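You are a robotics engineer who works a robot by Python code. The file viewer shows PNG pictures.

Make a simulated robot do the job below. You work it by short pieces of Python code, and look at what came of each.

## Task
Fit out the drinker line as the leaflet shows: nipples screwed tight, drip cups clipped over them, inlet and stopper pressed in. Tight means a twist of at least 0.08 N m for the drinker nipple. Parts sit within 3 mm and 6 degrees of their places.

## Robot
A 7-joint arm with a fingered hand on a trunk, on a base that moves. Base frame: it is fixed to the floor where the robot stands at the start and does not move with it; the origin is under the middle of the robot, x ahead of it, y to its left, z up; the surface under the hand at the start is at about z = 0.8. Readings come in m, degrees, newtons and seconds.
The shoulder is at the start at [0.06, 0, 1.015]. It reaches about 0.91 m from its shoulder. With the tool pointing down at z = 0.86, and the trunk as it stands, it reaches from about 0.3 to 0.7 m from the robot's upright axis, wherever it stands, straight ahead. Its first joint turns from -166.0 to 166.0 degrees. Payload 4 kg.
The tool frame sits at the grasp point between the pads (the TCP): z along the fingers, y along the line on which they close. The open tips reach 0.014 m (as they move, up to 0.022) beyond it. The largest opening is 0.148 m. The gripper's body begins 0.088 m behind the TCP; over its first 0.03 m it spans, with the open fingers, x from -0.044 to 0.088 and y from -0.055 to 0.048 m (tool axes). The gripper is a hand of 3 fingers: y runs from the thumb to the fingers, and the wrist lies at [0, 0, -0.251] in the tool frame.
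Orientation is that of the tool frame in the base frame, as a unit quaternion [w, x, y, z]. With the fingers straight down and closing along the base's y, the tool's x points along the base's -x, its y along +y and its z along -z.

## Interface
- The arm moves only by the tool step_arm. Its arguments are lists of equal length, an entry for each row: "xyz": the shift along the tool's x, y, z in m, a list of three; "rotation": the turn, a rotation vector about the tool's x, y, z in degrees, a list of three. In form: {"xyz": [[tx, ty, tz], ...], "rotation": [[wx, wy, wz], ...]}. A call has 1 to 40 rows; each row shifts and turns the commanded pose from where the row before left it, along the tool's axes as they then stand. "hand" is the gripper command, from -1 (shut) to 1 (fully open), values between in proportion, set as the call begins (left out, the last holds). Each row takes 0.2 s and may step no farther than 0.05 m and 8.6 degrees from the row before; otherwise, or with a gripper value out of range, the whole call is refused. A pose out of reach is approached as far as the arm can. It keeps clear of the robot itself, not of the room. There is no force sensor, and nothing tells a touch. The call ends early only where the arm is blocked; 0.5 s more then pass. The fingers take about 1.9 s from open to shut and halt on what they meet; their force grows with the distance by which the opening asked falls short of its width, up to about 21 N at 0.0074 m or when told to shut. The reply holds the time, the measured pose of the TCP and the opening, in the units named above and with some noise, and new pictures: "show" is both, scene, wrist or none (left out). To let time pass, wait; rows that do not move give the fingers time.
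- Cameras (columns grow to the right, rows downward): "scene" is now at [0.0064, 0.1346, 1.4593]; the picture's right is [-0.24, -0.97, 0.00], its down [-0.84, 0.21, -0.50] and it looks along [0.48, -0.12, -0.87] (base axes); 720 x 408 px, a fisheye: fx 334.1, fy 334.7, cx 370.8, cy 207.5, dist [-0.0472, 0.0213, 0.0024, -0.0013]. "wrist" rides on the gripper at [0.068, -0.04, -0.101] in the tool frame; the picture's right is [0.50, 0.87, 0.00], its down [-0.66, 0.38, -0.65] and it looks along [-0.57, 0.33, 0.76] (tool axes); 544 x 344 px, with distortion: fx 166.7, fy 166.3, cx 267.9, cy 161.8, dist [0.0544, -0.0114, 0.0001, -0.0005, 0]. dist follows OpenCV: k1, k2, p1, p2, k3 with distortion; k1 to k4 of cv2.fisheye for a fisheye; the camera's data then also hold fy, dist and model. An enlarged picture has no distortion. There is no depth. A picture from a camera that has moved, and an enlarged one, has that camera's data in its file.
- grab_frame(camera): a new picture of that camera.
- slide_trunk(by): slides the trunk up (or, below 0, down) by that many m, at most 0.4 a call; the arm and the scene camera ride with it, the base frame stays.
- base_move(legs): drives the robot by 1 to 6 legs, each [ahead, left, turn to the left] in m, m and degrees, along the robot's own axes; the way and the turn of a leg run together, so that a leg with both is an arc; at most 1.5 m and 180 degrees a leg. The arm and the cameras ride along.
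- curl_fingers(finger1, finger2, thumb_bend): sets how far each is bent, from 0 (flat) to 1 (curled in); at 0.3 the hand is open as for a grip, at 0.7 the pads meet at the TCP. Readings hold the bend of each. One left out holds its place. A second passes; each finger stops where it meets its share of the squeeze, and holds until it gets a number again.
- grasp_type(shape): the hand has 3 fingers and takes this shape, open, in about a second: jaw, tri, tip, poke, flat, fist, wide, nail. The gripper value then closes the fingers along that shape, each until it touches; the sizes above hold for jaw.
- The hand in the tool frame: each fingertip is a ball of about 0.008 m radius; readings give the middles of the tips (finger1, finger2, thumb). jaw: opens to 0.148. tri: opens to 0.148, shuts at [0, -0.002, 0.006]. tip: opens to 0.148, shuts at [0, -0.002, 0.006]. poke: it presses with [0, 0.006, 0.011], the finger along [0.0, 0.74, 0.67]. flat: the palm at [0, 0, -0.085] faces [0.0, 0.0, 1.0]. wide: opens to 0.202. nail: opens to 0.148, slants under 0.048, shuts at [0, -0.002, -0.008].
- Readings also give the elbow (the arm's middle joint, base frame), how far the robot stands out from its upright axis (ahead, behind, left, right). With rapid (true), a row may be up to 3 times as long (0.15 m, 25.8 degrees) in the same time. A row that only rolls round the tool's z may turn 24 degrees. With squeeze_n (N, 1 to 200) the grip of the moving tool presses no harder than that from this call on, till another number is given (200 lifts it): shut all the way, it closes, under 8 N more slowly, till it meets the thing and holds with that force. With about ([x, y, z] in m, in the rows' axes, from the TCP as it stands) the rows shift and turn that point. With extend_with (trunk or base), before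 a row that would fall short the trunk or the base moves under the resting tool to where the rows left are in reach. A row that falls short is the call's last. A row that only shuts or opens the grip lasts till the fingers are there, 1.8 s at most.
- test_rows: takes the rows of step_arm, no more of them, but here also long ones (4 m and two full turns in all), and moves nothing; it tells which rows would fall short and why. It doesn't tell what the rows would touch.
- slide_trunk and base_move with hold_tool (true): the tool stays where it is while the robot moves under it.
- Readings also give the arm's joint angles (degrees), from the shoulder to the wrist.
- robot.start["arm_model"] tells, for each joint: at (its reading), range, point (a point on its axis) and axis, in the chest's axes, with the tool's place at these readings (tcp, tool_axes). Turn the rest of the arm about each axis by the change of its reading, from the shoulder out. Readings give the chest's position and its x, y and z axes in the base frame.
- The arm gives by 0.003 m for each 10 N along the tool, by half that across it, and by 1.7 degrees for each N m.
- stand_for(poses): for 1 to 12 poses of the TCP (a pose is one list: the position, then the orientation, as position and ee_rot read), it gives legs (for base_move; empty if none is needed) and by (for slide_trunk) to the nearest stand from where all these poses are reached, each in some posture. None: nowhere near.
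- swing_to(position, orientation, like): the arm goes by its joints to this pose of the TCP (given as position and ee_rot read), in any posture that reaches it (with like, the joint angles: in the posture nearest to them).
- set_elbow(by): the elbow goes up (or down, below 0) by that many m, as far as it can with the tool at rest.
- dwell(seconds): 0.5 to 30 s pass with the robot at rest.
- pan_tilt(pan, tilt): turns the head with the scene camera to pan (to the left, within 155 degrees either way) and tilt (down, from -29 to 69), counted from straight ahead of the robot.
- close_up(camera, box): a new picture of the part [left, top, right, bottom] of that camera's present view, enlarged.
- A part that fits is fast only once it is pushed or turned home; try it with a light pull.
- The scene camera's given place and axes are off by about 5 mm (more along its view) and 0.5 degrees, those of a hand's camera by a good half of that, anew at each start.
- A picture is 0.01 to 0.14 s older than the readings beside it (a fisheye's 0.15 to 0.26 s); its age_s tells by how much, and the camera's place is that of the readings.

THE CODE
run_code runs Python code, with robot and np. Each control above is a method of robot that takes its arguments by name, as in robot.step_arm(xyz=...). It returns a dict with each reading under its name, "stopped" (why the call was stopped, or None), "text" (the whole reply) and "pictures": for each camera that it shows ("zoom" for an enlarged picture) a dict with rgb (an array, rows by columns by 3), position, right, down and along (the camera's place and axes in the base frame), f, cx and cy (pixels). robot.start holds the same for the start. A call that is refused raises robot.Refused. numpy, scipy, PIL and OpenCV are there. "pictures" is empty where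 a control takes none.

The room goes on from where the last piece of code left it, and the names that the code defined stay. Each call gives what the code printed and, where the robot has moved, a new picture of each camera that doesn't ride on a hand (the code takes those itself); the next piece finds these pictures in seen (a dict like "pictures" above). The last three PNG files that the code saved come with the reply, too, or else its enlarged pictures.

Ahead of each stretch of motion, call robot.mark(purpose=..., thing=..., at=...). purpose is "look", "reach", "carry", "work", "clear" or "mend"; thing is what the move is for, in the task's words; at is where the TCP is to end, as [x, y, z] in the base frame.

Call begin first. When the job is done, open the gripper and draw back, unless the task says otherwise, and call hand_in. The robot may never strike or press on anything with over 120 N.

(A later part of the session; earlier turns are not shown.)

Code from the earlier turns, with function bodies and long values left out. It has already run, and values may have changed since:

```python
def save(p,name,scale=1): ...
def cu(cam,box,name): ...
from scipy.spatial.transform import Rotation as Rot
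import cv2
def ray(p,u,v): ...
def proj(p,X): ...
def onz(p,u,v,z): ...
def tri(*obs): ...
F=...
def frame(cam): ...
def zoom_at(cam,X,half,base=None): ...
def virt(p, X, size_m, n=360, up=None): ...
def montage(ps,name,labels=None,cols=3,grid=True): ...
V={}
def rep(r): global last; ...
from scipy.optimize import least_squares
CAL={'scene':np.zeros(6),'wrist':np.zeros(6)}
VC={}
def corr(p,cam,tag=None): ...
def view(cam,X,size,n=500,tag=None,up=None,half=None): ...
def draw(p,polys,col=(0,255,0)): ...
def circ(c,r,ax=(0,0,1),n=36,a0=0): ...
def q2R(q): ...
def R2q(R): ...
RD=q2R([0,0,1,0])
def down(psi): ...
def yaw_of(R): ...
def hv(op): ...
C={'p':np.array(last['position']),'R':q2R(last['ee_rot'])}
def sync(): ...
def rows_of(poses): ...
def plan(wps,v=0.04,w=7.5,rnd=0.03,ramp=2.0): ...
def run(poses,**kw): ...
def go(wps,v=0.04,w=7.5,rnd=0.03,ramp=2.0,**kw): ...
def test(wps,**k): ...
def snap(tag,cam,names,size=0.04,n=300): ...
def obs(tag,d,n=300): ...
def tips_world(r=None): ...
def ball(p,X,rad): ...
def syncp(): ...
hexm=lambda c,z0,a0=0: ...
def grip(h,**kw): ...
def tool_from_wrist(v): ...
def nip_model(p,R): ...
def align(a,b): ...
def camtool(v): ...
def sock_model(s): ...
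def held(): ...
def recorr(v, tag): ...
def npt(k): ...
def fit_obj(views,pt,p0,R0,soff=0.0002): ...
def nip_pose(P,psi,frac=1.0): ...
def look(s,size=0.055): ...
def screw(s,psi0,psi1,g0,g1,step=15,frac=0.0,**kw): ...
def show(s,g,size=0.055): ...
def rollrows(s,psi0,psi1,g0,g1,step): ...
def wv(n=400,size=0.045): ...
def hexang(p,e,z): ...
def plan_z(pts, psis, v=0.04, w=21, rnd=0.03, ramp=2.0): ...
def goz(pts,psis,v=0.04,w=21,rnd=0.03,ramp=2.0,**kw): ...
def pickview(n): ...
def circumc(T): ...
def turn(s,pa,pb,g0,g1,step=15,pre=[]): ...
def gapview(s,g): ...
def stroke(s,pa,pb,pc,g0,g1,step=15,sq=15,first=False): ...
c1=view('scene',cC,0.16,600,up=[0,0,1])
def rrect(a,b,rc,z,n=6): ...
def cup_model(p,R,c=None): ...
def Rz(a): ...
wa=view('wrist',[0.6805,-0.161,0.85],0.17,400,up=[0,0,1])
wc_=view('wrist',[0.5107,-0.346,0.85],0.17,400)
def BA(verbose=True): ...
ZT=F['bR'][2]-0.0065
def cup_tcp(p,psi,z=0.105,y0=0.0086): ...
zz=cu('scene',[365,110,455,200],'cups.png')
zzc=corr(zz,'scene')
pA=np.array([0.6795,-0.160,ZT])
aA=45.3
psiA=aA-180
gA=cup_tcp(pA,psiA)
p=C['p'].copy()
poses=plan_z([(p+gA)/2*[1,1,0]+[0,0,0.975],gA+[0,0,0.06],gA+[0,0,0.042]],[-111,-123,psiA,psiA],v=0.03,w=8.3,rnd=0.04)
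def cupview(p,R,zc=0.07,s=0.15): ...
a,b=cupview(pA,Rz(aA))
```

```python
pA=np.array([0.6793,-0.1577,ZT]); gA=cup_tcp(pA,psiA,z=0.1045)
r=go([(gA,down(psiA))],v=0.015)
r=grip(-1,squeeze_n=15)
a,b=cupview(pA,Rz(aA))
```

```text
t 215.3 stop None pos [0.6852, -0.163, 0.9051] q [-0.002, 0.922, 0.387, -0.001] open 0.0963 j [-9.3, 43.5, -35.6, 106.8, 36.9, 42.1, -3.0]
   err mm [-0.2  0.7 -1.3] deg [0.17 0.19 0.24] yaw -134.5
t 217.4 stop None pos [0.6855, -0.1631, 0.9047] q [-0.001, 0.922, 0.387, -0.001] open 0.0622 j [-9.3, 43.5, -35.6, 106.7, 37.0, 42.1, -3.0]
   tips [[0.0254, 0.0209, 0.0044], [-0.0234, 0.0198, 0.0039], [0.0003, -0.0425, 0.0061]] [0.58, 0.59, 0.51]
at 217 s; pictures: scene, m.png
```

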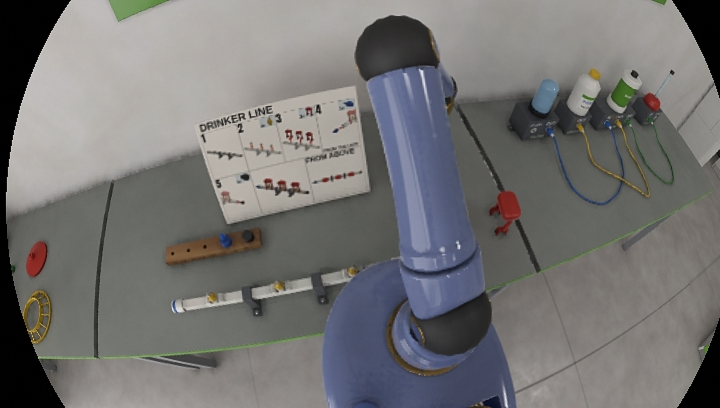

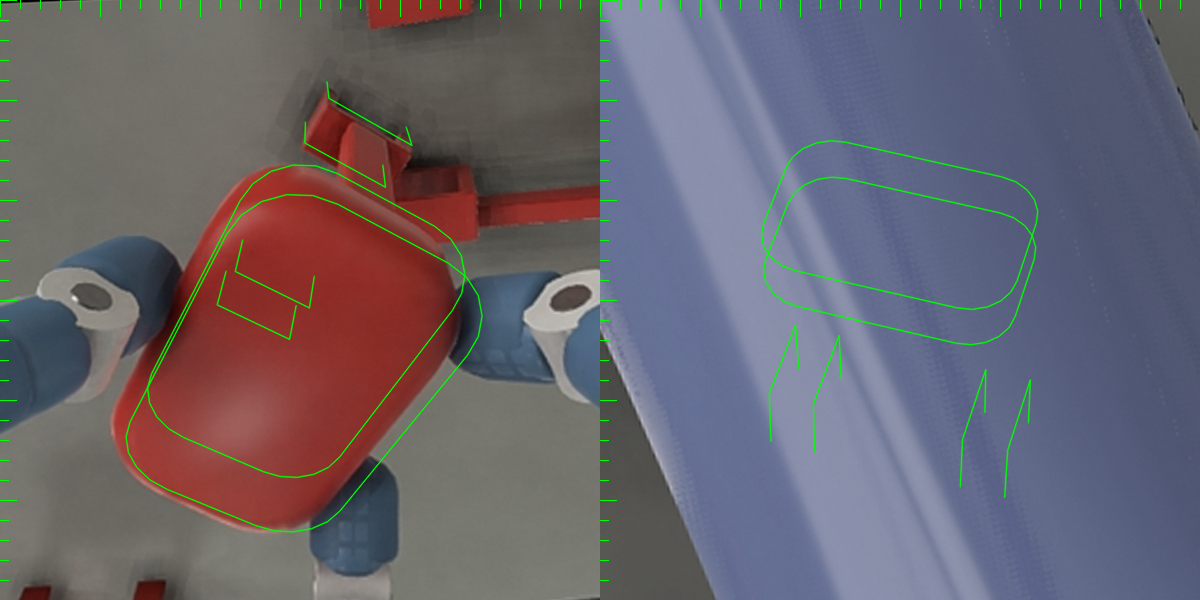

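```python
s1,s2,s3=F['s1'].copy(),F['s2'].copy(),F['s3'].copy()
HC={'p':np.array([0,-0.0105,0.103]),'R':RD.inv()}   # cup origin and axes in the tool frame
E=np.zeros(3)
def cup_pose(P,psi=-90):
    R=Rz(psi)*HC['R'].inv(); return (np.array(P)-E-R.apply(HC['p']),R)
tgt=cup_pose([s1[0],s1[1],0.884]); p=C['p'].copy()
poses=[(p+[0,0,0.004],C['R']),(p+[0,0,0.012],C['R'])]
Csave=dict(C); C['p']=poses[-1][0]
poses+=plan_z([p+[0,0,0.125],[0.58,0.15,1.045],tgt[0]+[0.0,0,0.06],tgt[0]],[psiA,psiA+2,-105,-90,-90],v=0.04,w=8,rnd=0.05); C.update(Csave)
xs,rs=rows_of(poses); print(len(poses),robot.test_rows(xyz=xs,rotation=rs)['text'])
robot.mark(purpose='carry',thing='drip cup',at=(tgt[0]-[0,0,0.033]).tolist())
r=run(poses+[poses[-1]]); print(r['fingertips'],r['chest position'])
def pipe_model(s):
    L=[]
    for dx in(-0.011,0.011): L.append([s+[dx,-0.07,-0.009],s+[dx,0.07,-0.009]])
    return L+[[s+[0,0,0.0342]]]
def cupview2(P,R,s,sz=0.15):
    a=view('wrist',P+[0,0.01,0.045],sz,600); b=view('scene',P+[0,0,0.045],0.16,600,up=[0,0,1])
    montage([a,b,draw(draw(a,cup_model(P,R)),pipe_model(s),(0,255,255)),draw(draw(b,cup_model(P,R)),pipe_model(s),(0,255,255))],'m.png',cols=2); return a,b
a,b=cupview2(np.array([s1[0],s1[1],0.884]),Rz(90),s1)
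```

```text
25 every row is in reach
fingertips at the last pose, as now bent (base frame): [[0.474, 0.446, 0.984], [0.473, 0.397, 0.984], [0.411, 0.421, 0.982]]
t 222.8 stop None pos [0.456, 0.4201, 0.9887] q [-0.001, 0.708, 0.706, 0.0] open 0.0627 j [-81.6, 34.5, -21.5, 96.7, 15.5, 51.7, 54.0]
   err mm [ 0.1 -0.5  1.7] deg [ 0.08  0.08 -0.16] yaw -90.2
[[0.0251, 0.0173, 0.004], [-0.0254, 0.0163, 0.0045], [-0.0007, -0.0457, 0.0066]] [0.1969, -0.0236, 1.1544]
at 223 s; pictures: scene, m.png
```

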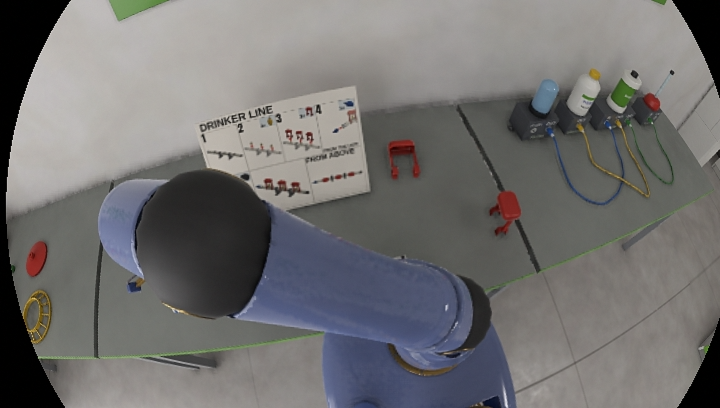

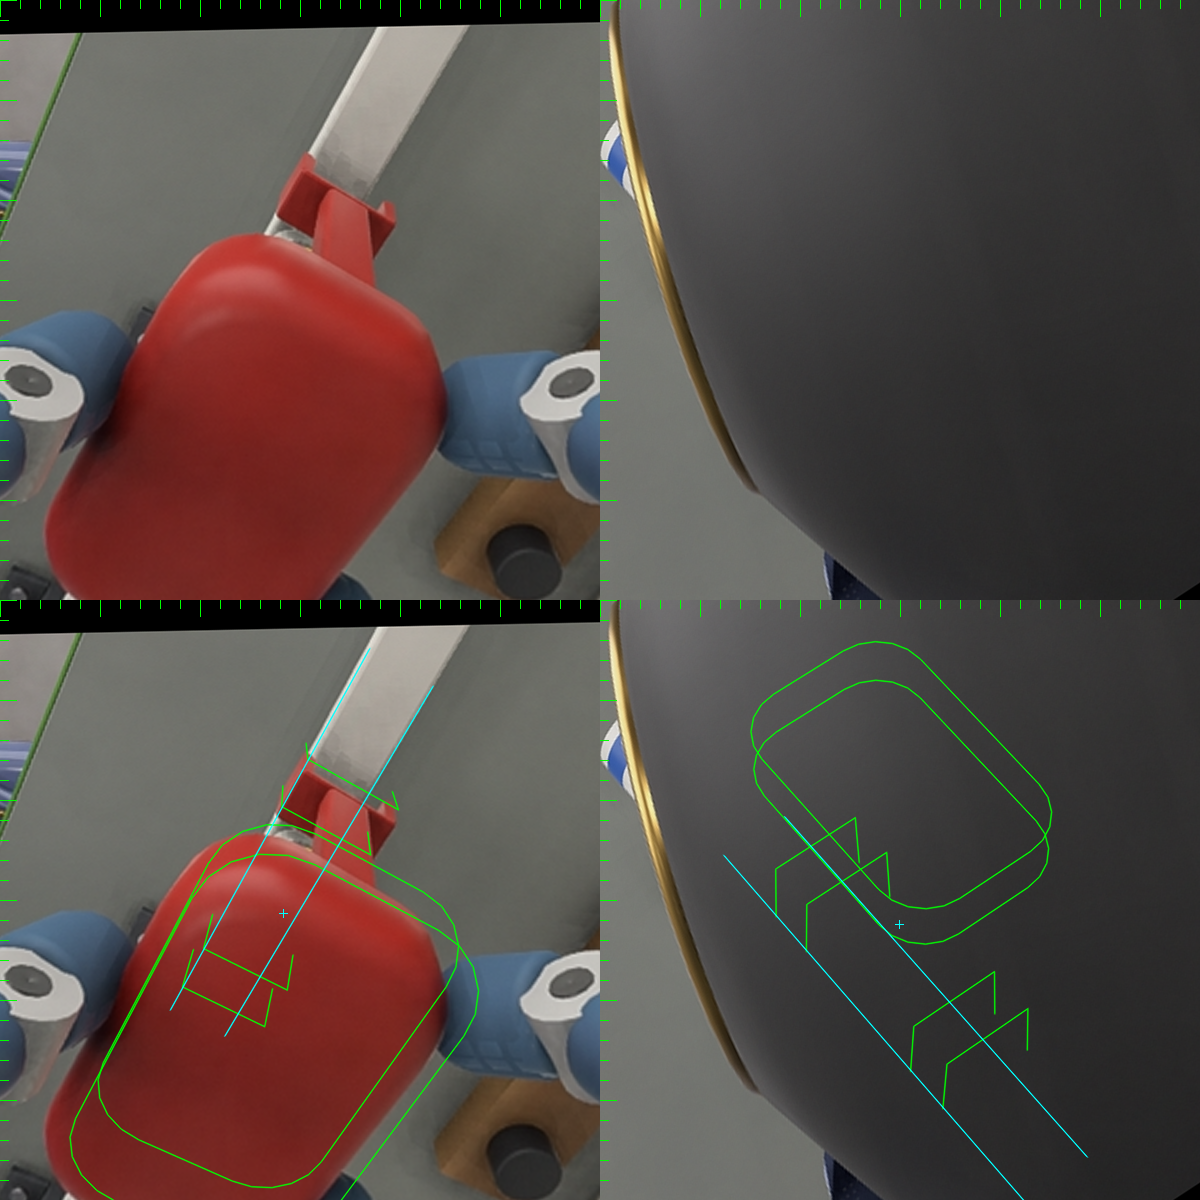

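```python
from scipy.spatial import ConvexHull
SH=dict(L=0.0312,cl=0.007,W=0.0138,hc=0.025,H=0.110,a=0.038,b=0.025,rc=0.014,th=0.02,e=0.006,lu=0.003,lw=0.006,Ll=0.032,t=0.0025,fl=0.0008)
def box(x0,x1,y0,y1,z0,z1): return np.array([[x,y,z] for x in(x0,x1) for y in(y0,y1) for z in(z0,z1)])
def cup_parts(c):
    top=[rrect(c['a'],c['b'],c['rc'],c['H']-c['th'])]
    for t in np.radians([0,25,50,70,90]):
        i=c['e']*(1-np.cos(t)); top.append(rrect(c['a']-i,c['b']-i,c['rc']-i,c['H']-c['e']+c['e']*np.sin(t)))
    P=[np.vstack(top)]
    for s in(1,-1):
        P.append(box(s*c['Ll']-c['lu'],s*c['Ll']+c['lu'],-c['lw'],c['lw'],c['hc'],c['H']-c['th']))
        u0,u1=s*c['L']-c['cl'],s*c['L']+c['cl']
        P.append(box(u0,u1,-c['W'],c['W'],c['hc']-c['t'],c['hc']))
        for e in(1,-1):
            B=box(u0,u1,e*(c['W']-c['t']),e*c['W'],0,c['hc']); B[B[:,2]==0,1]+=e*c['fl']; P.append(B)
    return P
def projn(p,X):
    d=X-p['position']; z=d@p['along']; return np.c_[p['cx']+p['f']*(d@p['right'])/z,p['cy']+p['f']*(d@p['down'])/z]
def sdist(p,parts,pts):
    D=[]
    for X in parts:
        eq=ConvexHull(projn(p,X)).equations; D.append((pts@eq[:,:2].T+eq[:,2]).max(1))
    return np.min(D,0)
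def red_contour(p,step=3):
    im=cv2.GaussianBlur(p['rgb'].astype(np.float32),(0,0),1.0); R_,G_,B_=im[...,0],im[...,1],im[...,2]
    sc=(R_-(G_+B_)/2)/(R_+G_+B_+20)
    m=(sc>0.14).astype(np.uint8); bad=((B_>R_+12)|(im.sum(2)<8)).astype(np.uint8); bad[:2]=bad[-2:]=1; bad[:,:2]=bad[:,-2:]=1
    bad=cv2.dilate(bad,np.ones((11,11),np.uint8))
    cs,_=cv2.findContours(m,cv2.RETR_LIST,cv2.CHAIN_APPROX_NONE)
    pts=np.vstack([c[:,0] for c in cs if len(c)>40]); pts=pts[bad[pts[:,1],pts[:,0]]==0]
    return pts[::step].astype(float)
def outline(p,parts):
    m=np.zeros(p['rgb'].shape[:2],np.uint8)
    for X in parts:
        q=projn(p,X); cv2.fillConvexPoly(m,np.round(q[ConvexHull(q).vertices]*16).astype(np.int32),1,8,4)
    img=p['rgb'].copy(); cs,_=cv2.findContours(m,cv2.RETR_LIST,cv2.CHAIN_APPROX_NONE); cv2.drawContours(img,cs,-1,(0,255,0),1)
    q=dict(p); q['rgb']=img; return q
def placed(p,R,c=None): return [p+R.apply(X) for X in cup_parts(c or SH)]
aH=a
cC2=view('scene',[0.511,-0.346,0.857],0.16,600,up=[0,0,1])
pB0=np.array([0.7115,-0.127,ZT+0.0145]); RB0=Rz(-11)*Rot.from_euler('y',84,degrees=True)*Rz(90)
cB=view('scene',[0.76,-0.135,0.825],0.16,600,up=[0,0,1])
items=[([c1,cC2,wc_],np.array([0.511,-0.346,0.799]),Rz(-8),False),([wa],np.array([0.6795,-0.158,0.801]),Rz(45.3),False),([cB],pB0,RB0,True),([aH],np.array([s1[0]-0.002,s1[1]-0.002,0.885]),Rz(90),True)]
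names=list(SH); x0=np.array([SH[k] for k in names])
data=[]
for vs,p0,R0,free in items:
    for v in vs:
        pts=red_contour(v); d=sdist(v,placed(p0,R0),pts)*np.linalg.norm(p0-v['position'])/v['f']
        data.append((v,pts[np.abs(d)<0.008],p0,R0,free))
def unp(x,i):
    v,pts,p0,R0,free=data[i]; y=x[len(names)+6*i:len(names)+6*i+6]; Rr=Rot.from_rotvec(y[3:])
    c0_=R0.apply([0,0,0.06]); return p0+c0_+y[:3]-Rr.apply(c0_),Rr*R0,y
def res(x):
    c=dict(zip(names,x)); out=[]
    for i,(v,pts,p0,R0,free) in enumerate(data):
        p,R,y=unp(x,i); k=np.linalg.norm(p0+R0.apply([0,0,0.06])-v['position'])/v['f']
        out+=list(sdist(v,placed(p,R,c),pts)*k/0.0004)
        out+=list(y[:3]/(0.003 if free else 0.0015))+list(y[3:]/np.array([0.1,0.1,0.1] if free else [0.002,0.002,0.03]))
    out+=list((x[:len(names)]-x0)/0.001)
    return np.array(out)
s=least_squares(res,np.r_[x0,np.zeros(6*len(data))],x_scale=0.001,loss='soft_l1',max_nfev=25)
SH=dict(zip(names,s.x[:len(names)])); print({k:round(v*1000,1) for k,v in SH.items()},s.cost,len(s.fun))
ims=[]
for i in range(len(data)):
    p,R,y=unp(s.x,i); print(i,p,R.apply([0,0,1]),np.degrees(np.arctan2(*R.apply([1,0,0])[[1,0]])))
    o=outline(data[i][0],placed(p,R)); o['rgb']=cv2.resize(o['rgb'],(600,600)); ims.append(o)
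montage([ims[i] for i in(1,3,4,5)],'m.png',cols=2)
```

```text
{'L': np.float64(31.4), 'cl': np.float64(7.4), 'W': np.float64(14.1), 'hc': np.float64(25.1), 'H': np.float64(109.8), 'a': np.float64(38.8), 'b': np.float64(25.7), 'rc': np.float64(15.9), 'th': np.float64(20.9), 'e': np.float64(6.7), 'lu': np.float64(3.2), 'lw': np.float64(5.3), 'Ll': np.float64(35.4), 't': np.float64(3.1), 'fl': np.float64(1.5)} 353.526704612258 2706
0 [ 0.5112 -0.3467  0.7967] [-0.0014  0.0052  1.    ] -8.133063990783377
1 [ 0.5096 -0.3452  0.8006] [-0.0013  0.0042  1.    ] -8.39178501496009
2 [ 0.5097 -0.3439  0.7994] [-0.0059 -0.0011  1.    ] -8.3539094992358
3 [ 0.6807 -0.1588  0.7993] [-0.0008 -0.0062  1.    ] 44.75732591556063
4 [ 0.7101 -0.1306  0.8168] [ 0.9862 -0.1291  0.1035] 82.54672352121696
5 [0.4465 0.4174 0.8849] [-0.0463 -0.0114  0.9989] 88.83075027020536
at 223 s; pictures: m.png
```

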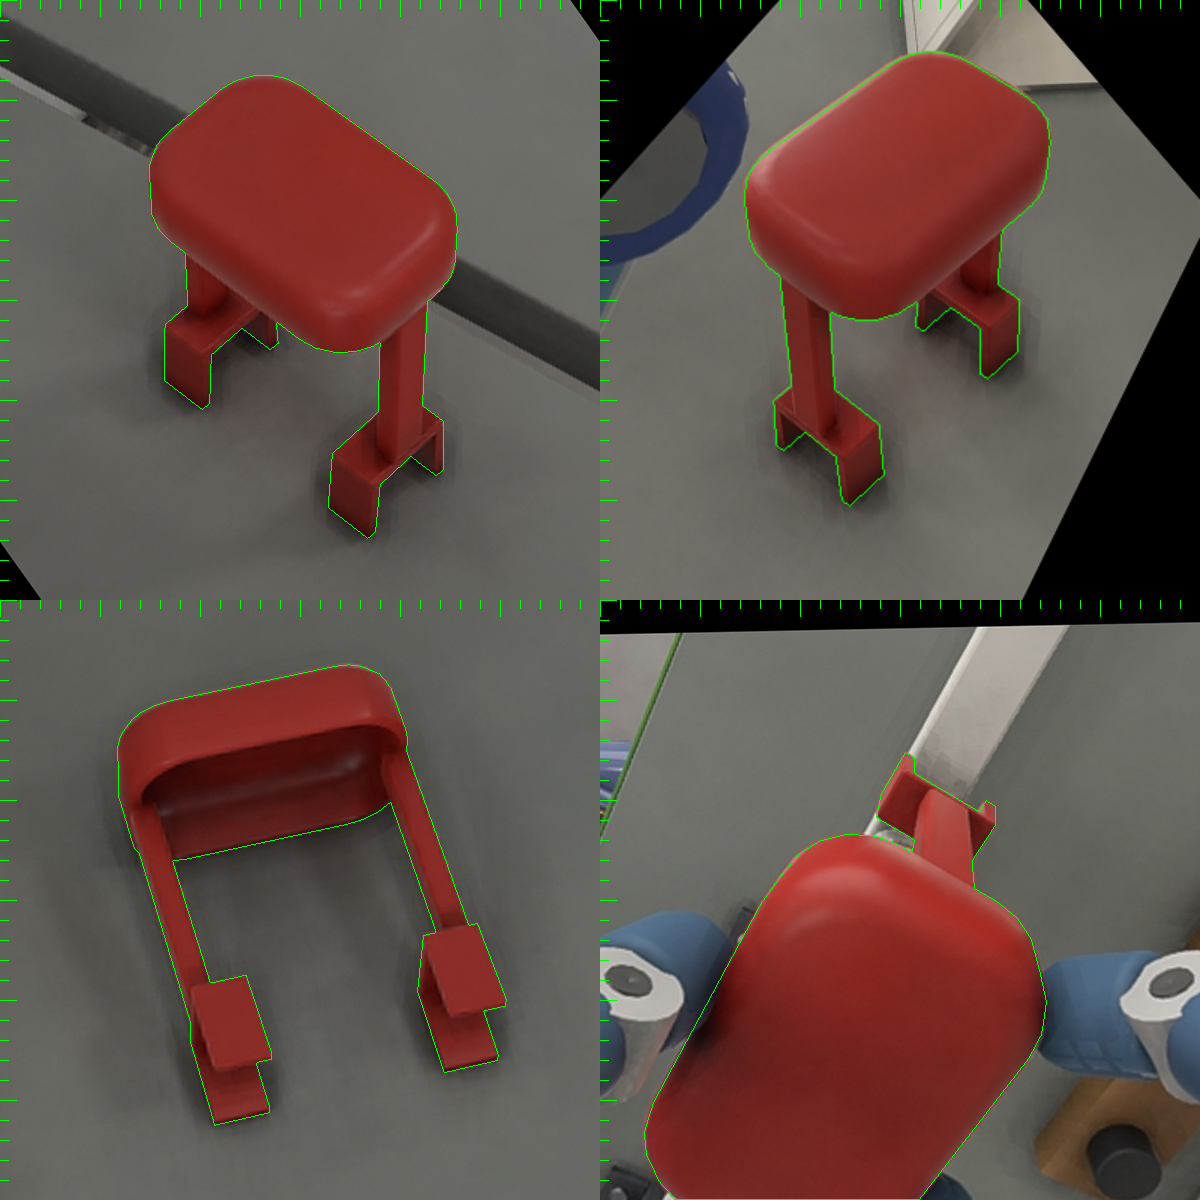

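```python
pLy,RLy,_=unp(s.x,4)
snap('W4','wrist',['bL','bR','st','it','t2','t3'],size=0.04)
save(frame('wrist'),'w.png',2)
```

```text
at 223 s; pictures: snap_wrist.png, w.png
```

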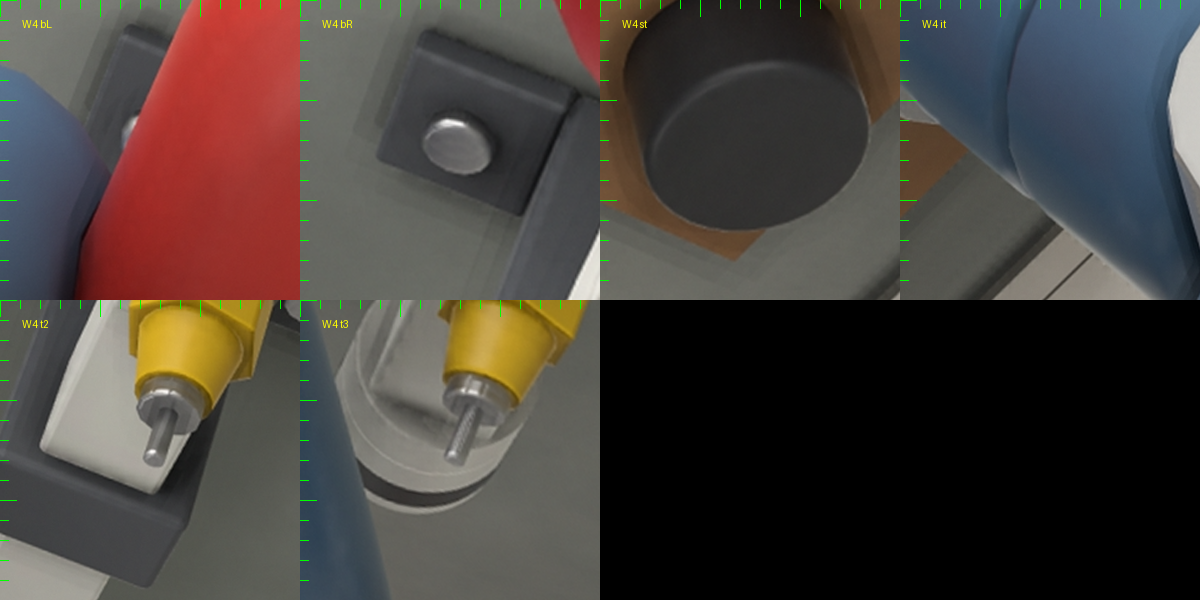

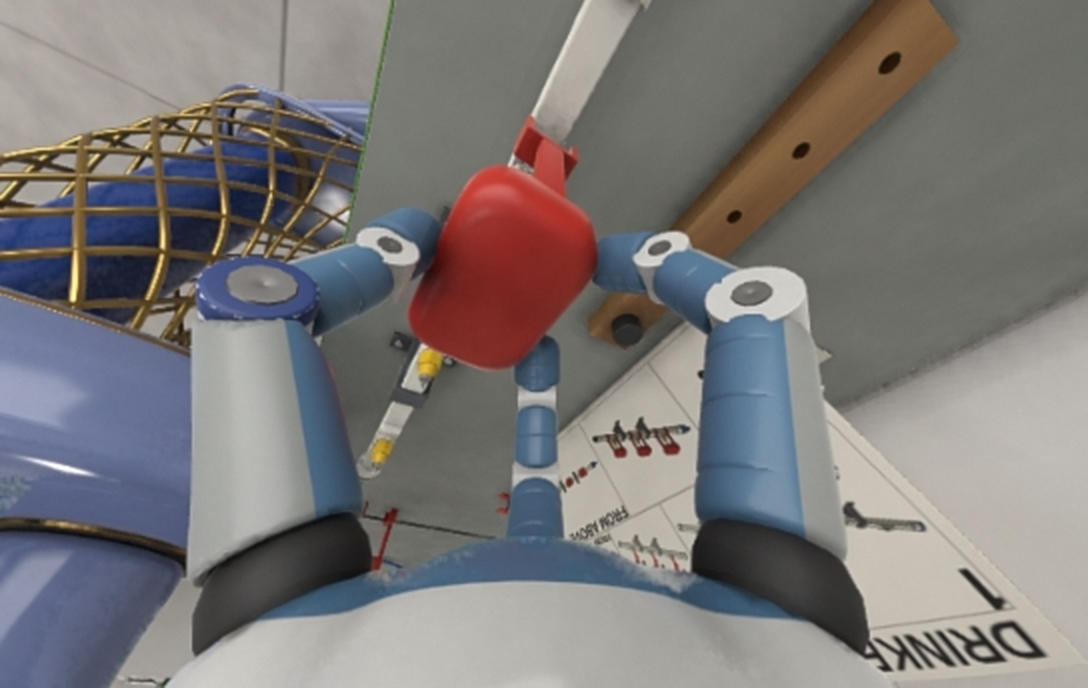

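```python
obs('W4',dict(bR=(458,146),st=(757,146),t2=(154,459),t3=(454,459)))
def darkcentre(v):
    g=v['rgb'].astype(float).sum(2); n=g.shape[0]; t=(np.median(g[:20])+g[n//2-10:n//2+10,n//2-10:n//2+10].mean())/2
    m=(g<t).astype(np.uint8); k,lab=cv2.connectedComponents(m); yy,xx=np.nonzero(lab==lab[n//2,n//2]); return xx.mean(),yy.mean()
for i in '123': F['h'+i]=F['n'+i]-[0,0,0.0345]
snap('W4','wrist',['h1','h2','h3'],size=0.025)
dd={k:darkcentre(V[('W4',k)]) for k in('h1','h2','h3')}; print(dd)
def view_fix(tag,ob,cam='wrist',n=300):
    # pose of one view against the fixed marks
    items_=[]
    for k,(u,v) in ob.items():
        p=V[(tag,k)]; o,dr=ray(p,u%n,v%n); s_=p['src']; w_=p['raw']
        Rc=np.array([s_['right'],s_['down'],s_['along']]).T; Rw=np.array([w_['right'],w_['down'],w_['along']]).T
        items_.append((k,np.array(w_['position']),Rw,np.linalg.solve(Rc,dr)))
    def res(x):
        cc=CAL[cam]+x; out=[]
        for k,o,Rw,d in items_:
            org=o+Rw@cc[:3]; dd_=Rw@Rot.from_rotvec(cc[3:]).apply(d); dd_/=np.linalg.norm(dd_); e=F[k]-org; L=e@dd_; out+=list((e-L*dd_)/(0.00025+0.0002*L))
        ps,rs=(0.001,0.002) if cam=='wrist' else (0.0005,0.0007)
        return np.r_[out,x[:3]/ps,x[3:]/rs]
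    s_=least_squares(res,np.zeros(6),x_scale=0.001); VC[tag]=s_.x; print(tag,'fix mm',s_.x[:3]*1000,'deg',np.degrees(s_.x[3:]),'cost',round(s_.cost,1))
view_fix('W4',dict(bR=(458,146),st=(757,146),t2=(154,459),t3=(454,459),**dd))
def fit_cup(vs,p0,R0,upright=False,verbose=True):
    D=[]
    for v in vs:
        pts=red_contour(v); k=np.linalg.norm(p0+R0.apply([0,0,0.06])-v['position'])/v['f']
        d=sdist(v,placed(p0,R0),pts)*k; D.append((v,pts[np.abs(d)<0.009],k))
    def un(y):
        Rr=Rot.from_rotvec(y[3:6]); c0_=R0.apply([0,0,0.06]); return p0+c0_+y[:3]-Rr.apply(c0_),Rr*R0
    def res(y):
        p,R=un(y); P=placed(p,R); out=[]
        for v,pts,k in D: out+=list(sdist(v,P,pts)*k/0.0004)
        out+=list(y[:3]/(np.array([0.01,0.01,0.0003]) if upright else 0.004))+list(y[3:]/(np.array([0.0003,0.0003,0.2]) if upright else 0.2))
        return np.array(out)
    s_=least_squares(res,np.zeros(6),x_scale=0.001,loss='soft_l1',max_nfev=40); p,R=un(s_.x)
    if verbose: print('cup',p,'axis',R.apply([0,0,1]),'yaw',round(np.degrees(np.arctan2(*R.apply([1,0,0])[[1,0]])),1),'rms',round(0.4*np.sqrt(np.mean(s_.fun**2)),2),'n',len(s_.fun))
    return p,R
P0=np.array([0.4465,0.4174,0.8849])
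a=view('wrist',P0+[0,0,0.075],0.15,700,'W4')
pc,Rc=fit_cup([a],P0,align([0,0,1],[-0.046,-0.011,1])*Rz(89))
print('rel socket',pc-s1)
montage([draw(outline(a,placed(pc,Rc)),pipe_model(s1),(0,255,255))],'m.png')
```

```text
{'h1': (np.float64(162.24480628860192), np.float64(147.15422047538837)), 'h2': (np.float64(163.2138823100747), np.float64(144.5687739114593)), 'h3': (np.float64(163.32708163450212), np.float64(142.3182930144061))}
W4 fix mm [-0.8286 -0.3355  0.8666] deg [-0.0493 -0.0162  0.1142] cost 11.7
cup [0.446  0.4167 0.8841] axis [-0.0474 -0.0125  0.9988] yaw 88.8 rms 1.37 n 401
rel socket [ 0.0007 -0.0039  0.0019]
at 223 s; pictures: snap_wrist.png, m.png
```

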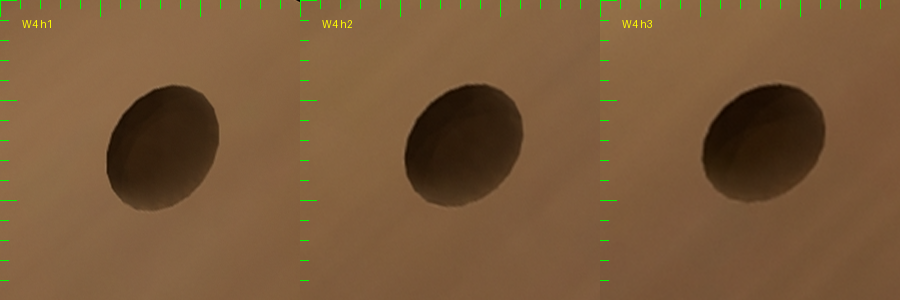

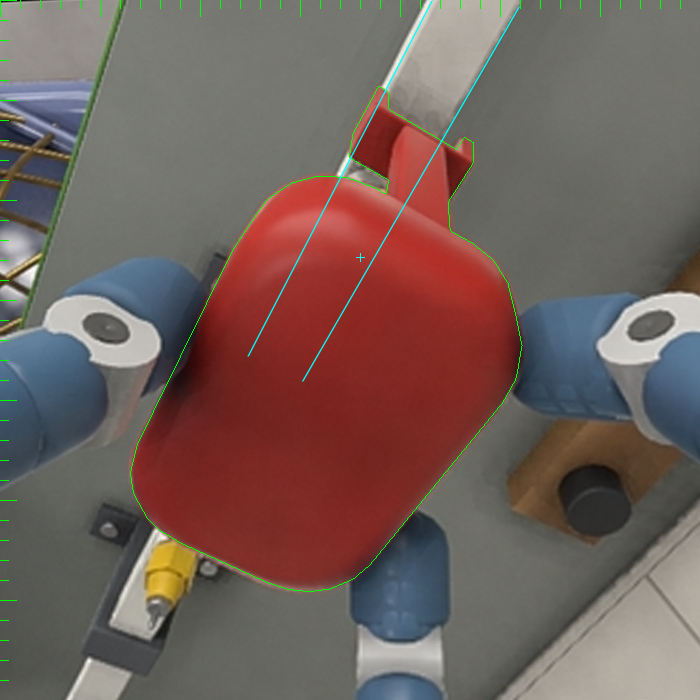

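```python
def set_held(pc,Rc):
    global HC
    # cup axes with its long axis along the tool's -x
    HC={'p':C['R'].inv().apply(pc-C['p']),'R':C['R'].inv()*Rc}; print('held',HC['p'],HC['R'].apply([0,0,1]))
set_held(pc,Rc)
r=go([cup_pose([s1[0],s1[1],0.880],90),cup_pose([s1[0],s1[1],0.8745],90)],v=0.004,w=1.5,rnd=0.002,ramp=1)
print(r['fingertips'])
def autofix(tag,names):
    snap(tag,'wrist',names,size=0.025)
    dd={k:darkcentre(V[(tag,k)]) for k in names if (tag,k) in V}; return dd
dd=autofix('W5',['h1','h2','h3']); print(dd)
snap('W5','wrist',['bR','st','t2','t3'],size=0.04)
a=view('wrist',np.array([s1[0],s1[1],0.8745+0.075]),0.15,700)
```

```text
held [-0.0039 -0.0098  0.1029] [-0.0125 -0.0474 -0.9988]
t 224.2 stop None pos [0.459, 0.426, 0.9788] q [-0.011, 0.698, 0.715, -0.02] open 0.0627 j [-78.8, 37.4, -19.7, 93.3, 17.0, 54.1, 51.0]
   err mm [-1.  -0.1  2. ] deg [ 0.02 -0.19  0.15] yaw -88.6
[[0.0258, 0.0169, 0.0043], [-0.0254, 0.0163, 0.0045], [-0.0007, -0.0457, 0.0066]]
{'h1': (np.float64(153.67558966679147), np.float64(149.21340321976788)), 'h2': (np.float64(154.9945225488406), np.float64(147.0161584809202)), 'h3': (np.float64(155.62047973832455), np.float64(143.59694711975285))}
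at 224 s; pictures: scene, snap_wrist.png
```

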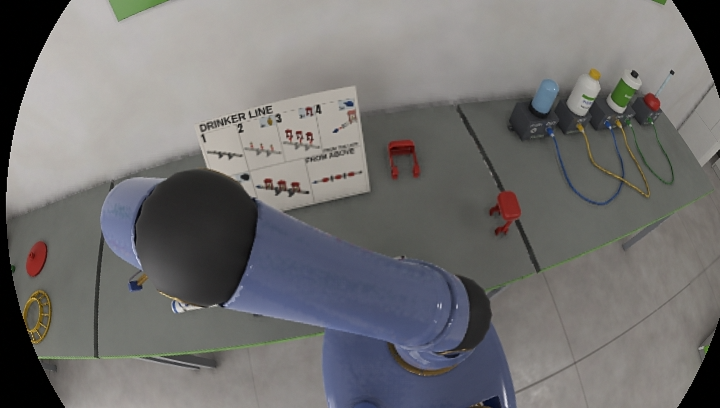

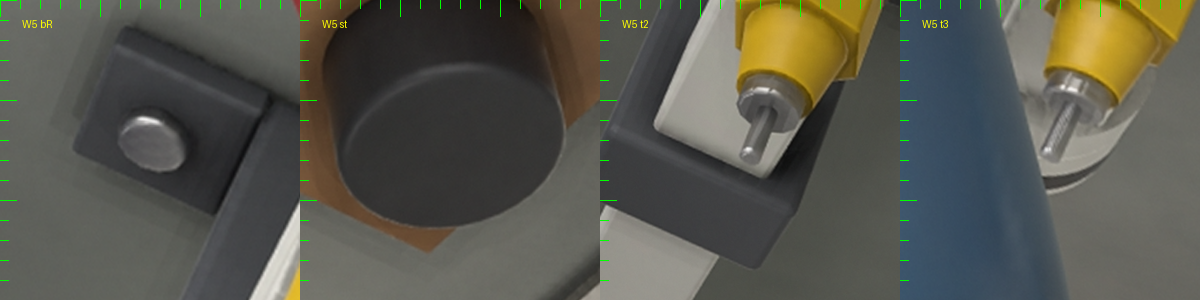

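```python
view_fix('W5',dict(bR=(152,145),st=(452,145),t2=(750,157),t3=(1050,156),**dd))
a=recorr(a,'W5')
pc,Rc=fit_cup([a],np.array([s1[0],s1[1],0.8745]),Rz(90)); print('rel socket',pc-s1)
a2=view('wrist',np.array([s1[0],s1[1]+0.03,0.885]),0.06,700,'W5')
montage([draw(outline(a,placed(pc,Rc)),pipe_model(s1),(0,255,255)),draw(outline(a2,placed(pc,Rc)),pipe_model(s1),(0,255,255))],'m.png')
```

```text
W5 fix mm [-0.6003 -0.319   0.5202] deg [-0.0636  0.0535  0.0817] cost 9.4
cup [0.4444 0.4204 0.8748] axis [-0.0012  0.0059  1.    ] yaw 90.4 rms 1.37 n 414
rel socket [-0.001  -0.0002 -0.0074]
at 224 s; pictures: m.png
```

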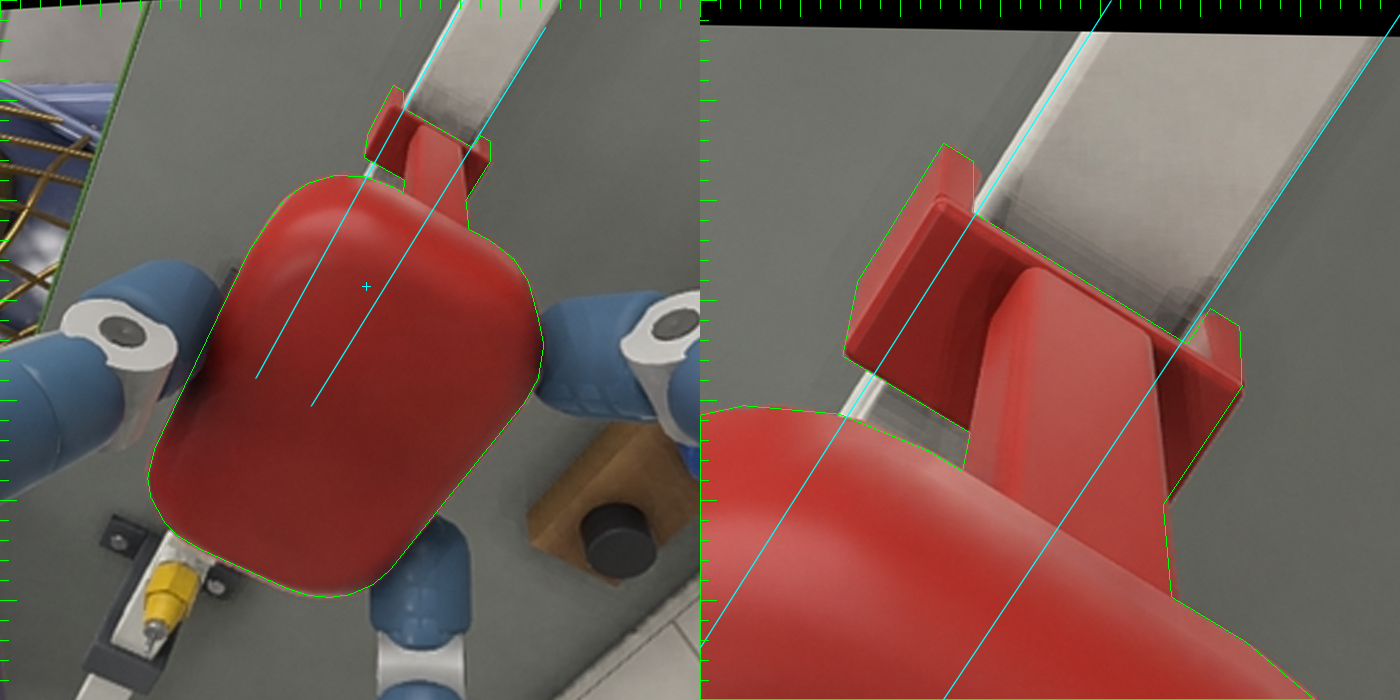

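```python
robot.mark(purpose='work',thing='drip cup',at=[0.459,0.426,0.952])
X=np.array([s1[0]+0.0006,s1[1],0])
r=go([cup_pose(X+[0,0,0.850],90)],v=0.004,ramp=1)
print(r['fingertips'])
def cupcheck(s,zg,tag=None):
    a=view('wrist',np.array([s[0],s[1],zg+0.075]),0.15,700,tag)
    pc,Rc=fit_cup([a],np.array([s[0],s[1],zg]),Rz(90)); print('rel socket',pc-s)
    a2=view('wrist',np.array([s[0],s[1]+0.03,0.872]),0.06,700,tag)
    montage([draw(outline(a,placed(pc,Rc)),pipe_model(s),(0,255,255)),a2],'m.png'); return pc,Rc
pc,Rc=cupcheck(s1,0.853,'W5')
```

```text
t 226.1 stop None pos [0.459, 0.4261, 0.9529] q [-0.014, 0.699, 0.715, -0.021] open 0.0627 j [-77.8, 39.8, -18.6, 93.9, 18.1, 51.2, 50.0]
   err mm [-1.6  0.   0.6] deg [0.18 0.13 0.06] yaw -88.7
[[0.0258, 0.0169, 0.0043], [-0.0254, 0.0163, 0.0045], [-0.0007, -0.0457, 0.0066]]
cup [0.4438 0.4212 0.8497] axis [-0.0024  0.0067  1.    ] yaw 90.2 rms 0.36 n 386
rel socket [-0.0016  0.0006 -0.0325]
at 226 s; pictures: scene, m.png
```

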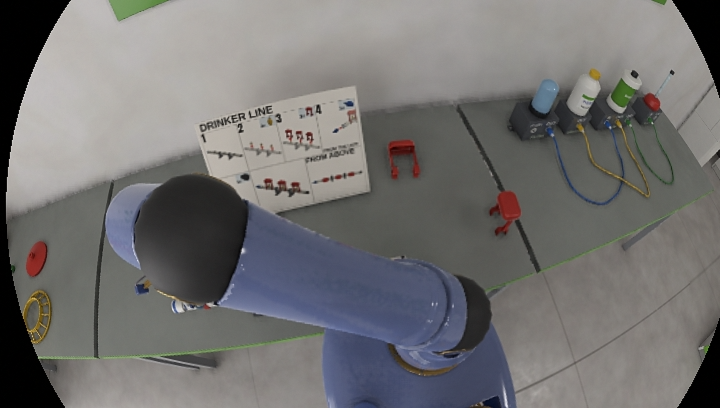

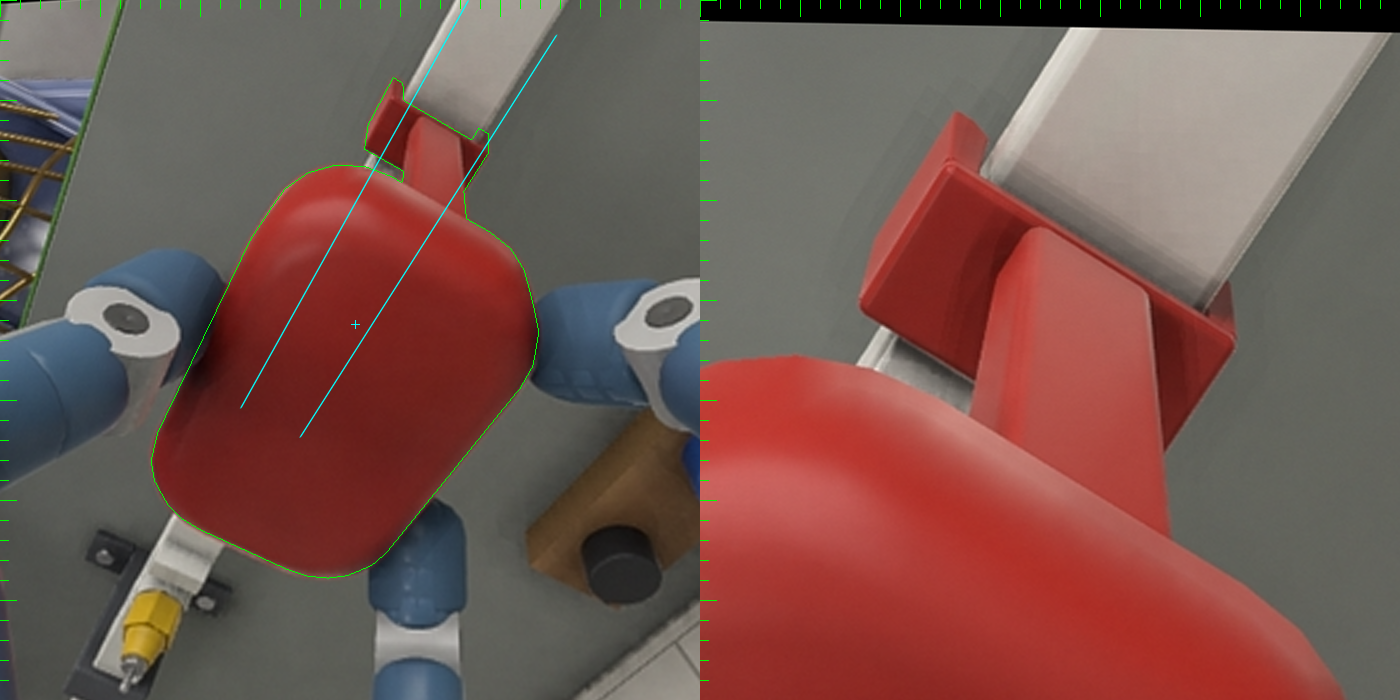

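```python
r=go([cup_pose(X+[0,0,0.845],90)],v=0.002,ramp=1)
print(r['fingertips'])
pc,Rc=cupcheck(s1,0.849,'W5')
```

```text
t 226.9 stop None pos [0.4589, 0.4265, 0.9527] q [-0.014, 0.699, 0.715, -0.021] open 0.0626 j [-77.7, 39.9, -18.5, 94.0, 18.2, 50.9, 49.9]
   err mm [-1.7  0.4  5.4] deg [0.18 0.13 0.06] yaw -88.7
[[0.0258, 0.0169, 0.0043], [-0.0254, 0.0163, 0.0045], [-0.0007, -0.0457, 0.0066]]
cup [0.4451 0.4219 0.8478] axis [-0.0056  0.0007  1.    ] yaw 90.2 rms 0.38 n 393
rel socket [-0.0003  0.0013 -0.0344]
at 227 s; pictures: scene, m.png
```

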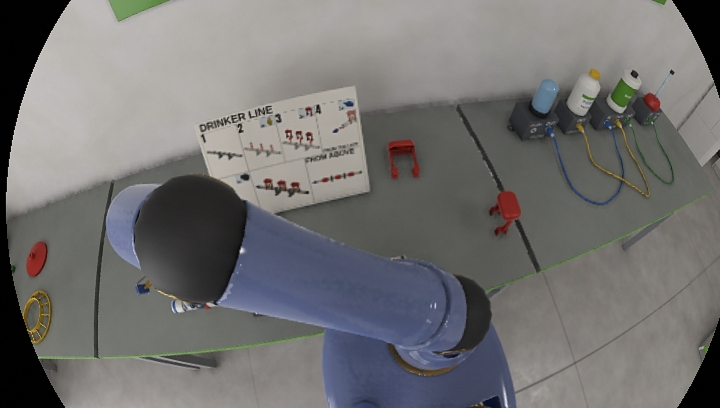

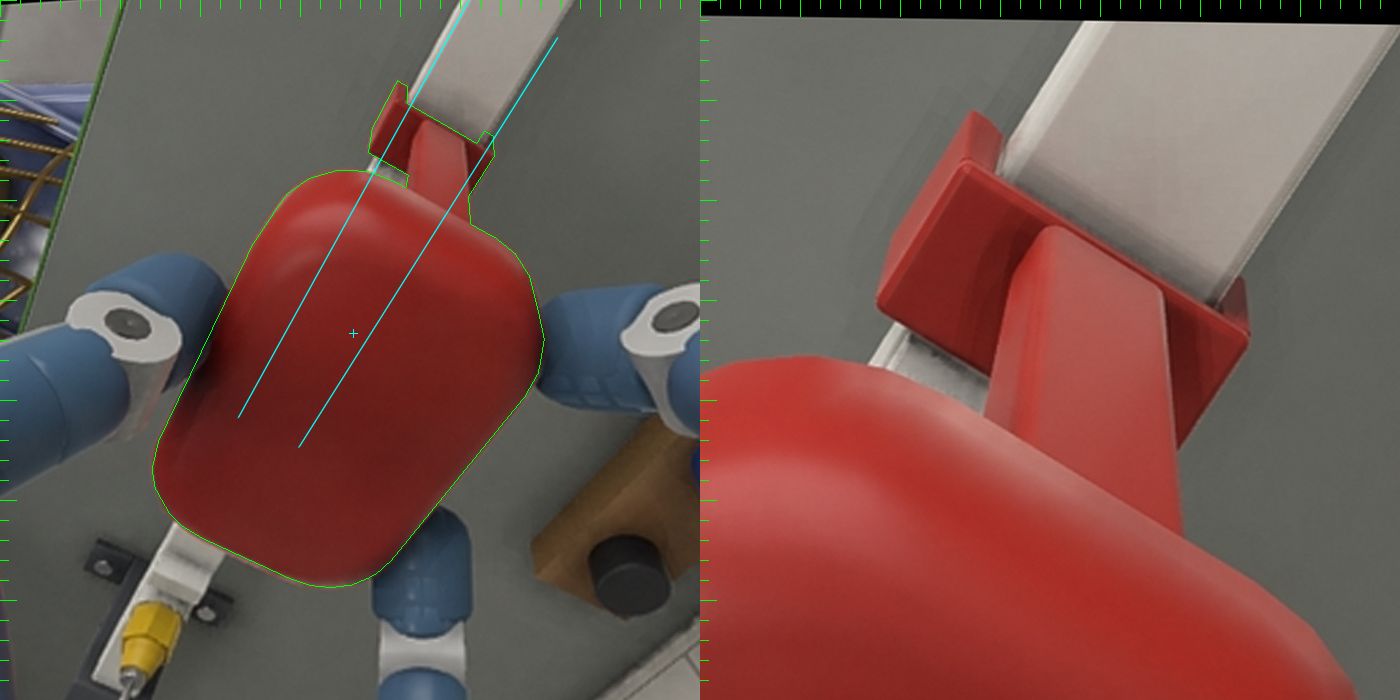

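```python
r=go([cup_pose(X+[0,0,0.842],90)],v=0.002,ramp=1); print(r['fingertips'])
aP=view('wrist',np.array([s1[0],s1[1]+0.03,0.872]),0.06,600)
r=go([cup_pose(X+[0,0,0.8535],90)],v=0.003,ramp=1); print(r['fingertips'])
aQ=view('wrist',np.array([s1[0],s1[1]+0.03,0.872]),0.06,600)
montage([aP,aQ],'m.png')
```

```text
t 227.6 stop None pos [0.46, 0.426, 0.9511] q [-0.015, 0.699, 0.715, -0.02] open 0.0629 j [-77.6, 40.0, -18.4, 93.9, 18.3, 50.7, 49.8]
   err mm [-0.6 -0.1  6.8] deg [0.34 0.13 0.06] yaw -88.7
[[0.0246, 0.0169, 0.004], [-0.0254, 0.0163, 0.0045], [-0.0007, -0.0457, 0.0066]]
t 228.8 stop None pos [0.4589, 0.4253, 0.9537] q [-0.012, 0.698, 0.715, -0.022] open 0.0621 j [-77.9, 39.6, -18.6, 94.1, 17.8, 51.0, 50.3]
   err mm [-1.7 -0.8 -2.1] deg [-0.06  0.05  0.15] yaw -88.6
[[0.0257, 0.0169, 0.005], [-0.0259, 0.0163, 0.0045], [-0.0007, -0.0457, 0.0066]]
at 229 s; pictures: scene, m.png
```

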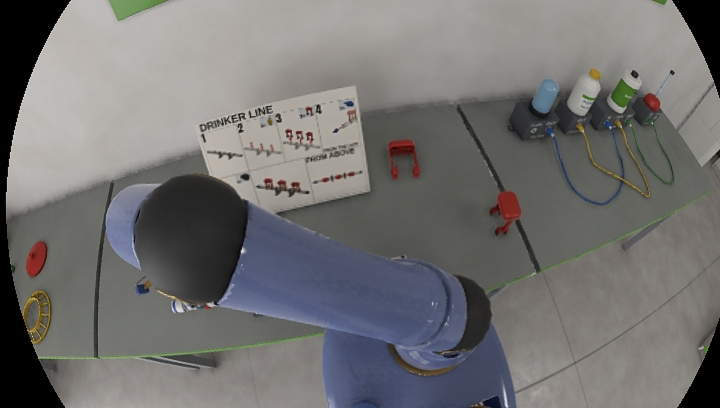

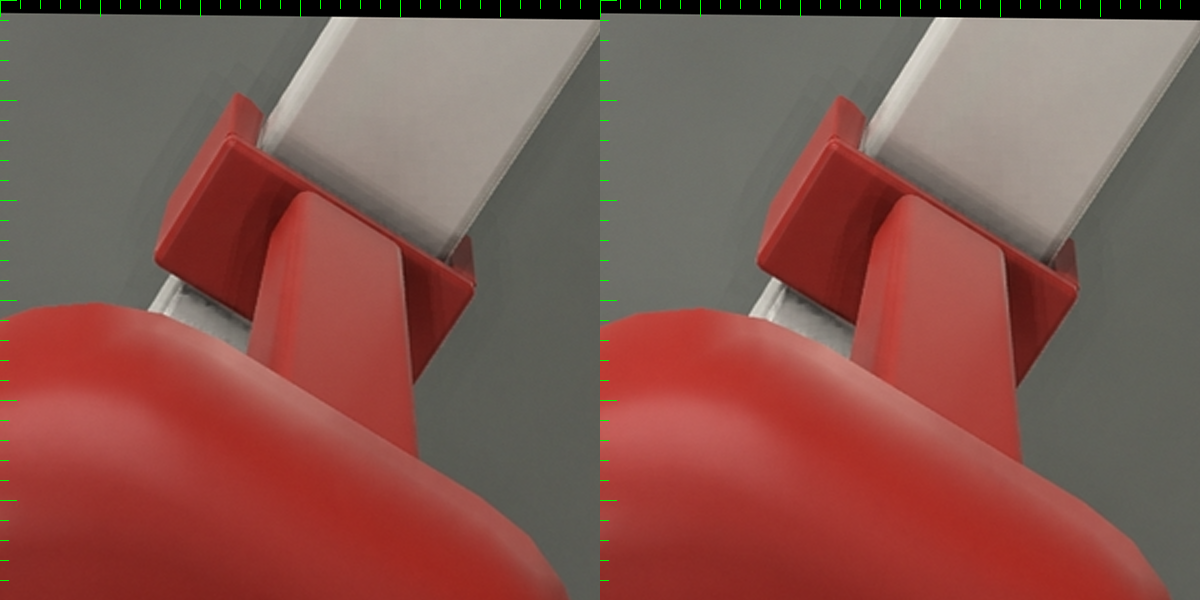

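```python
r=go([cup_pose(X+[0,0,0.8558],90)],v=0.003,ramp=1); print(r['fingertips'])
aR=view('wrist',np.array([s1[0],s1[1]+0.03,0.872]),0.06,600)
montage([aP,aR],'m.png')
```

```text
t 229.5 stop None pos [0.4586, 0.4276, 0.9598] q [-0.014, 0.7, 0.714, -0.02] open 0.0625 j [-78.0, 39.0, -18.7, 93.8, 17.6, 51.7, 50.5]
   err mm [-2.   1.5  1.7] deg [ 0.26  0.05 -0.1 ] yaw -88.9
[[0.0257, 0.0169, 0.005], [-0.0247, 0.0165, 0.0034], [-0.0007, -0.0457, 0.0066]]
at 230 s; pictures: scene, m.png
```

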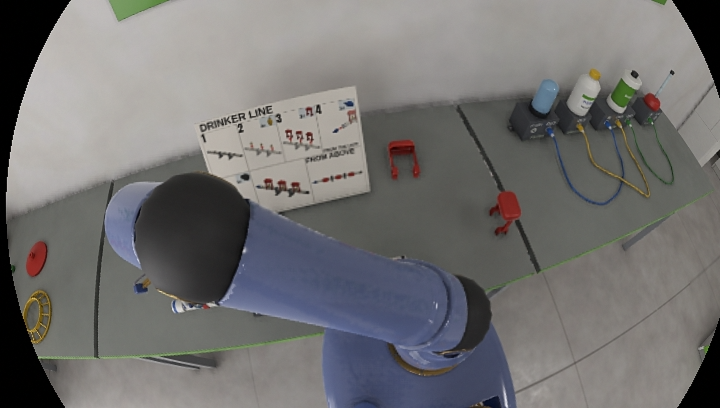

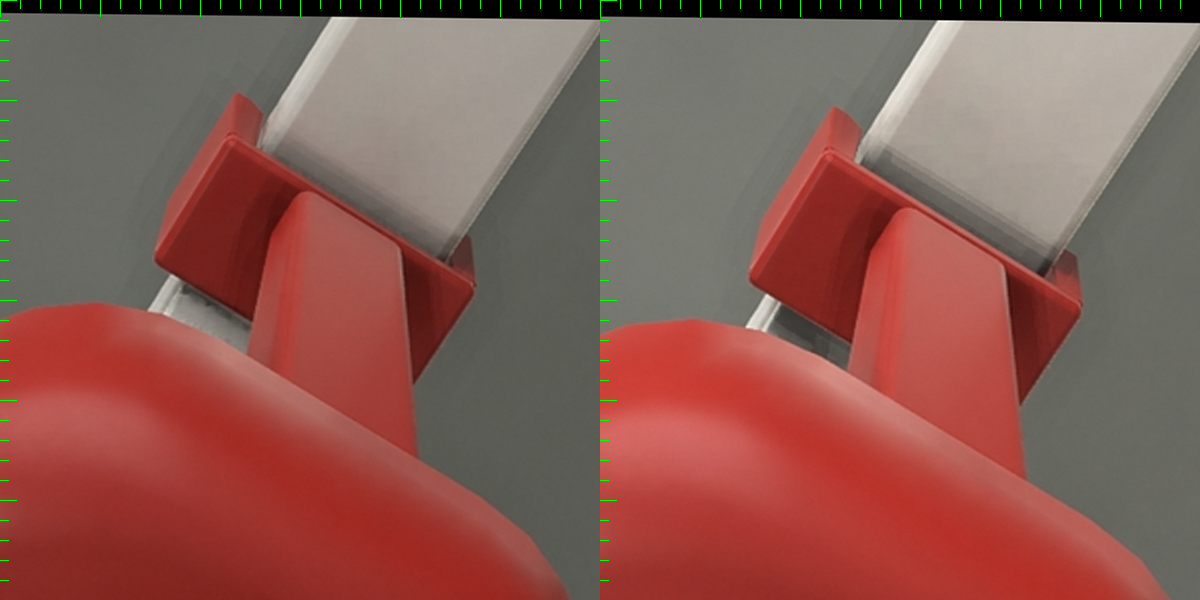

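```python
robot.mark(purpose='mend',thing='drip cup',at=[0.459,0.426,0.952])
r=go([cup_pose(X+[0,0,0.842],90)],v=0.003,ramp=1); print(r['fingertips'])
aR=view('wrist',np.array([s1[0],s1[1]+0.03,0.872]),0.06,600)
montage([aP,aR],'m.png')
```

```text
t 230.9 stop None pos [0.4591, 0.425, 0.9515] q [-0.015, 0.699, 0.715, -0.019] open 0.0633 j [-77.4, 39.9, -18.2, 94.1, 18.1, 50.5, 49.9]
   err mm [-1.5 -1.1  7.2] deg [0.42 0.05 0.06] yaw -88.7
[[0.0262, 0.017, 0.0032], [-0.0247, 0.0165, 0.0034], [-0.0007, -0.0457, 0.0066]]
at 231 s; pictures: scene, m.png
```

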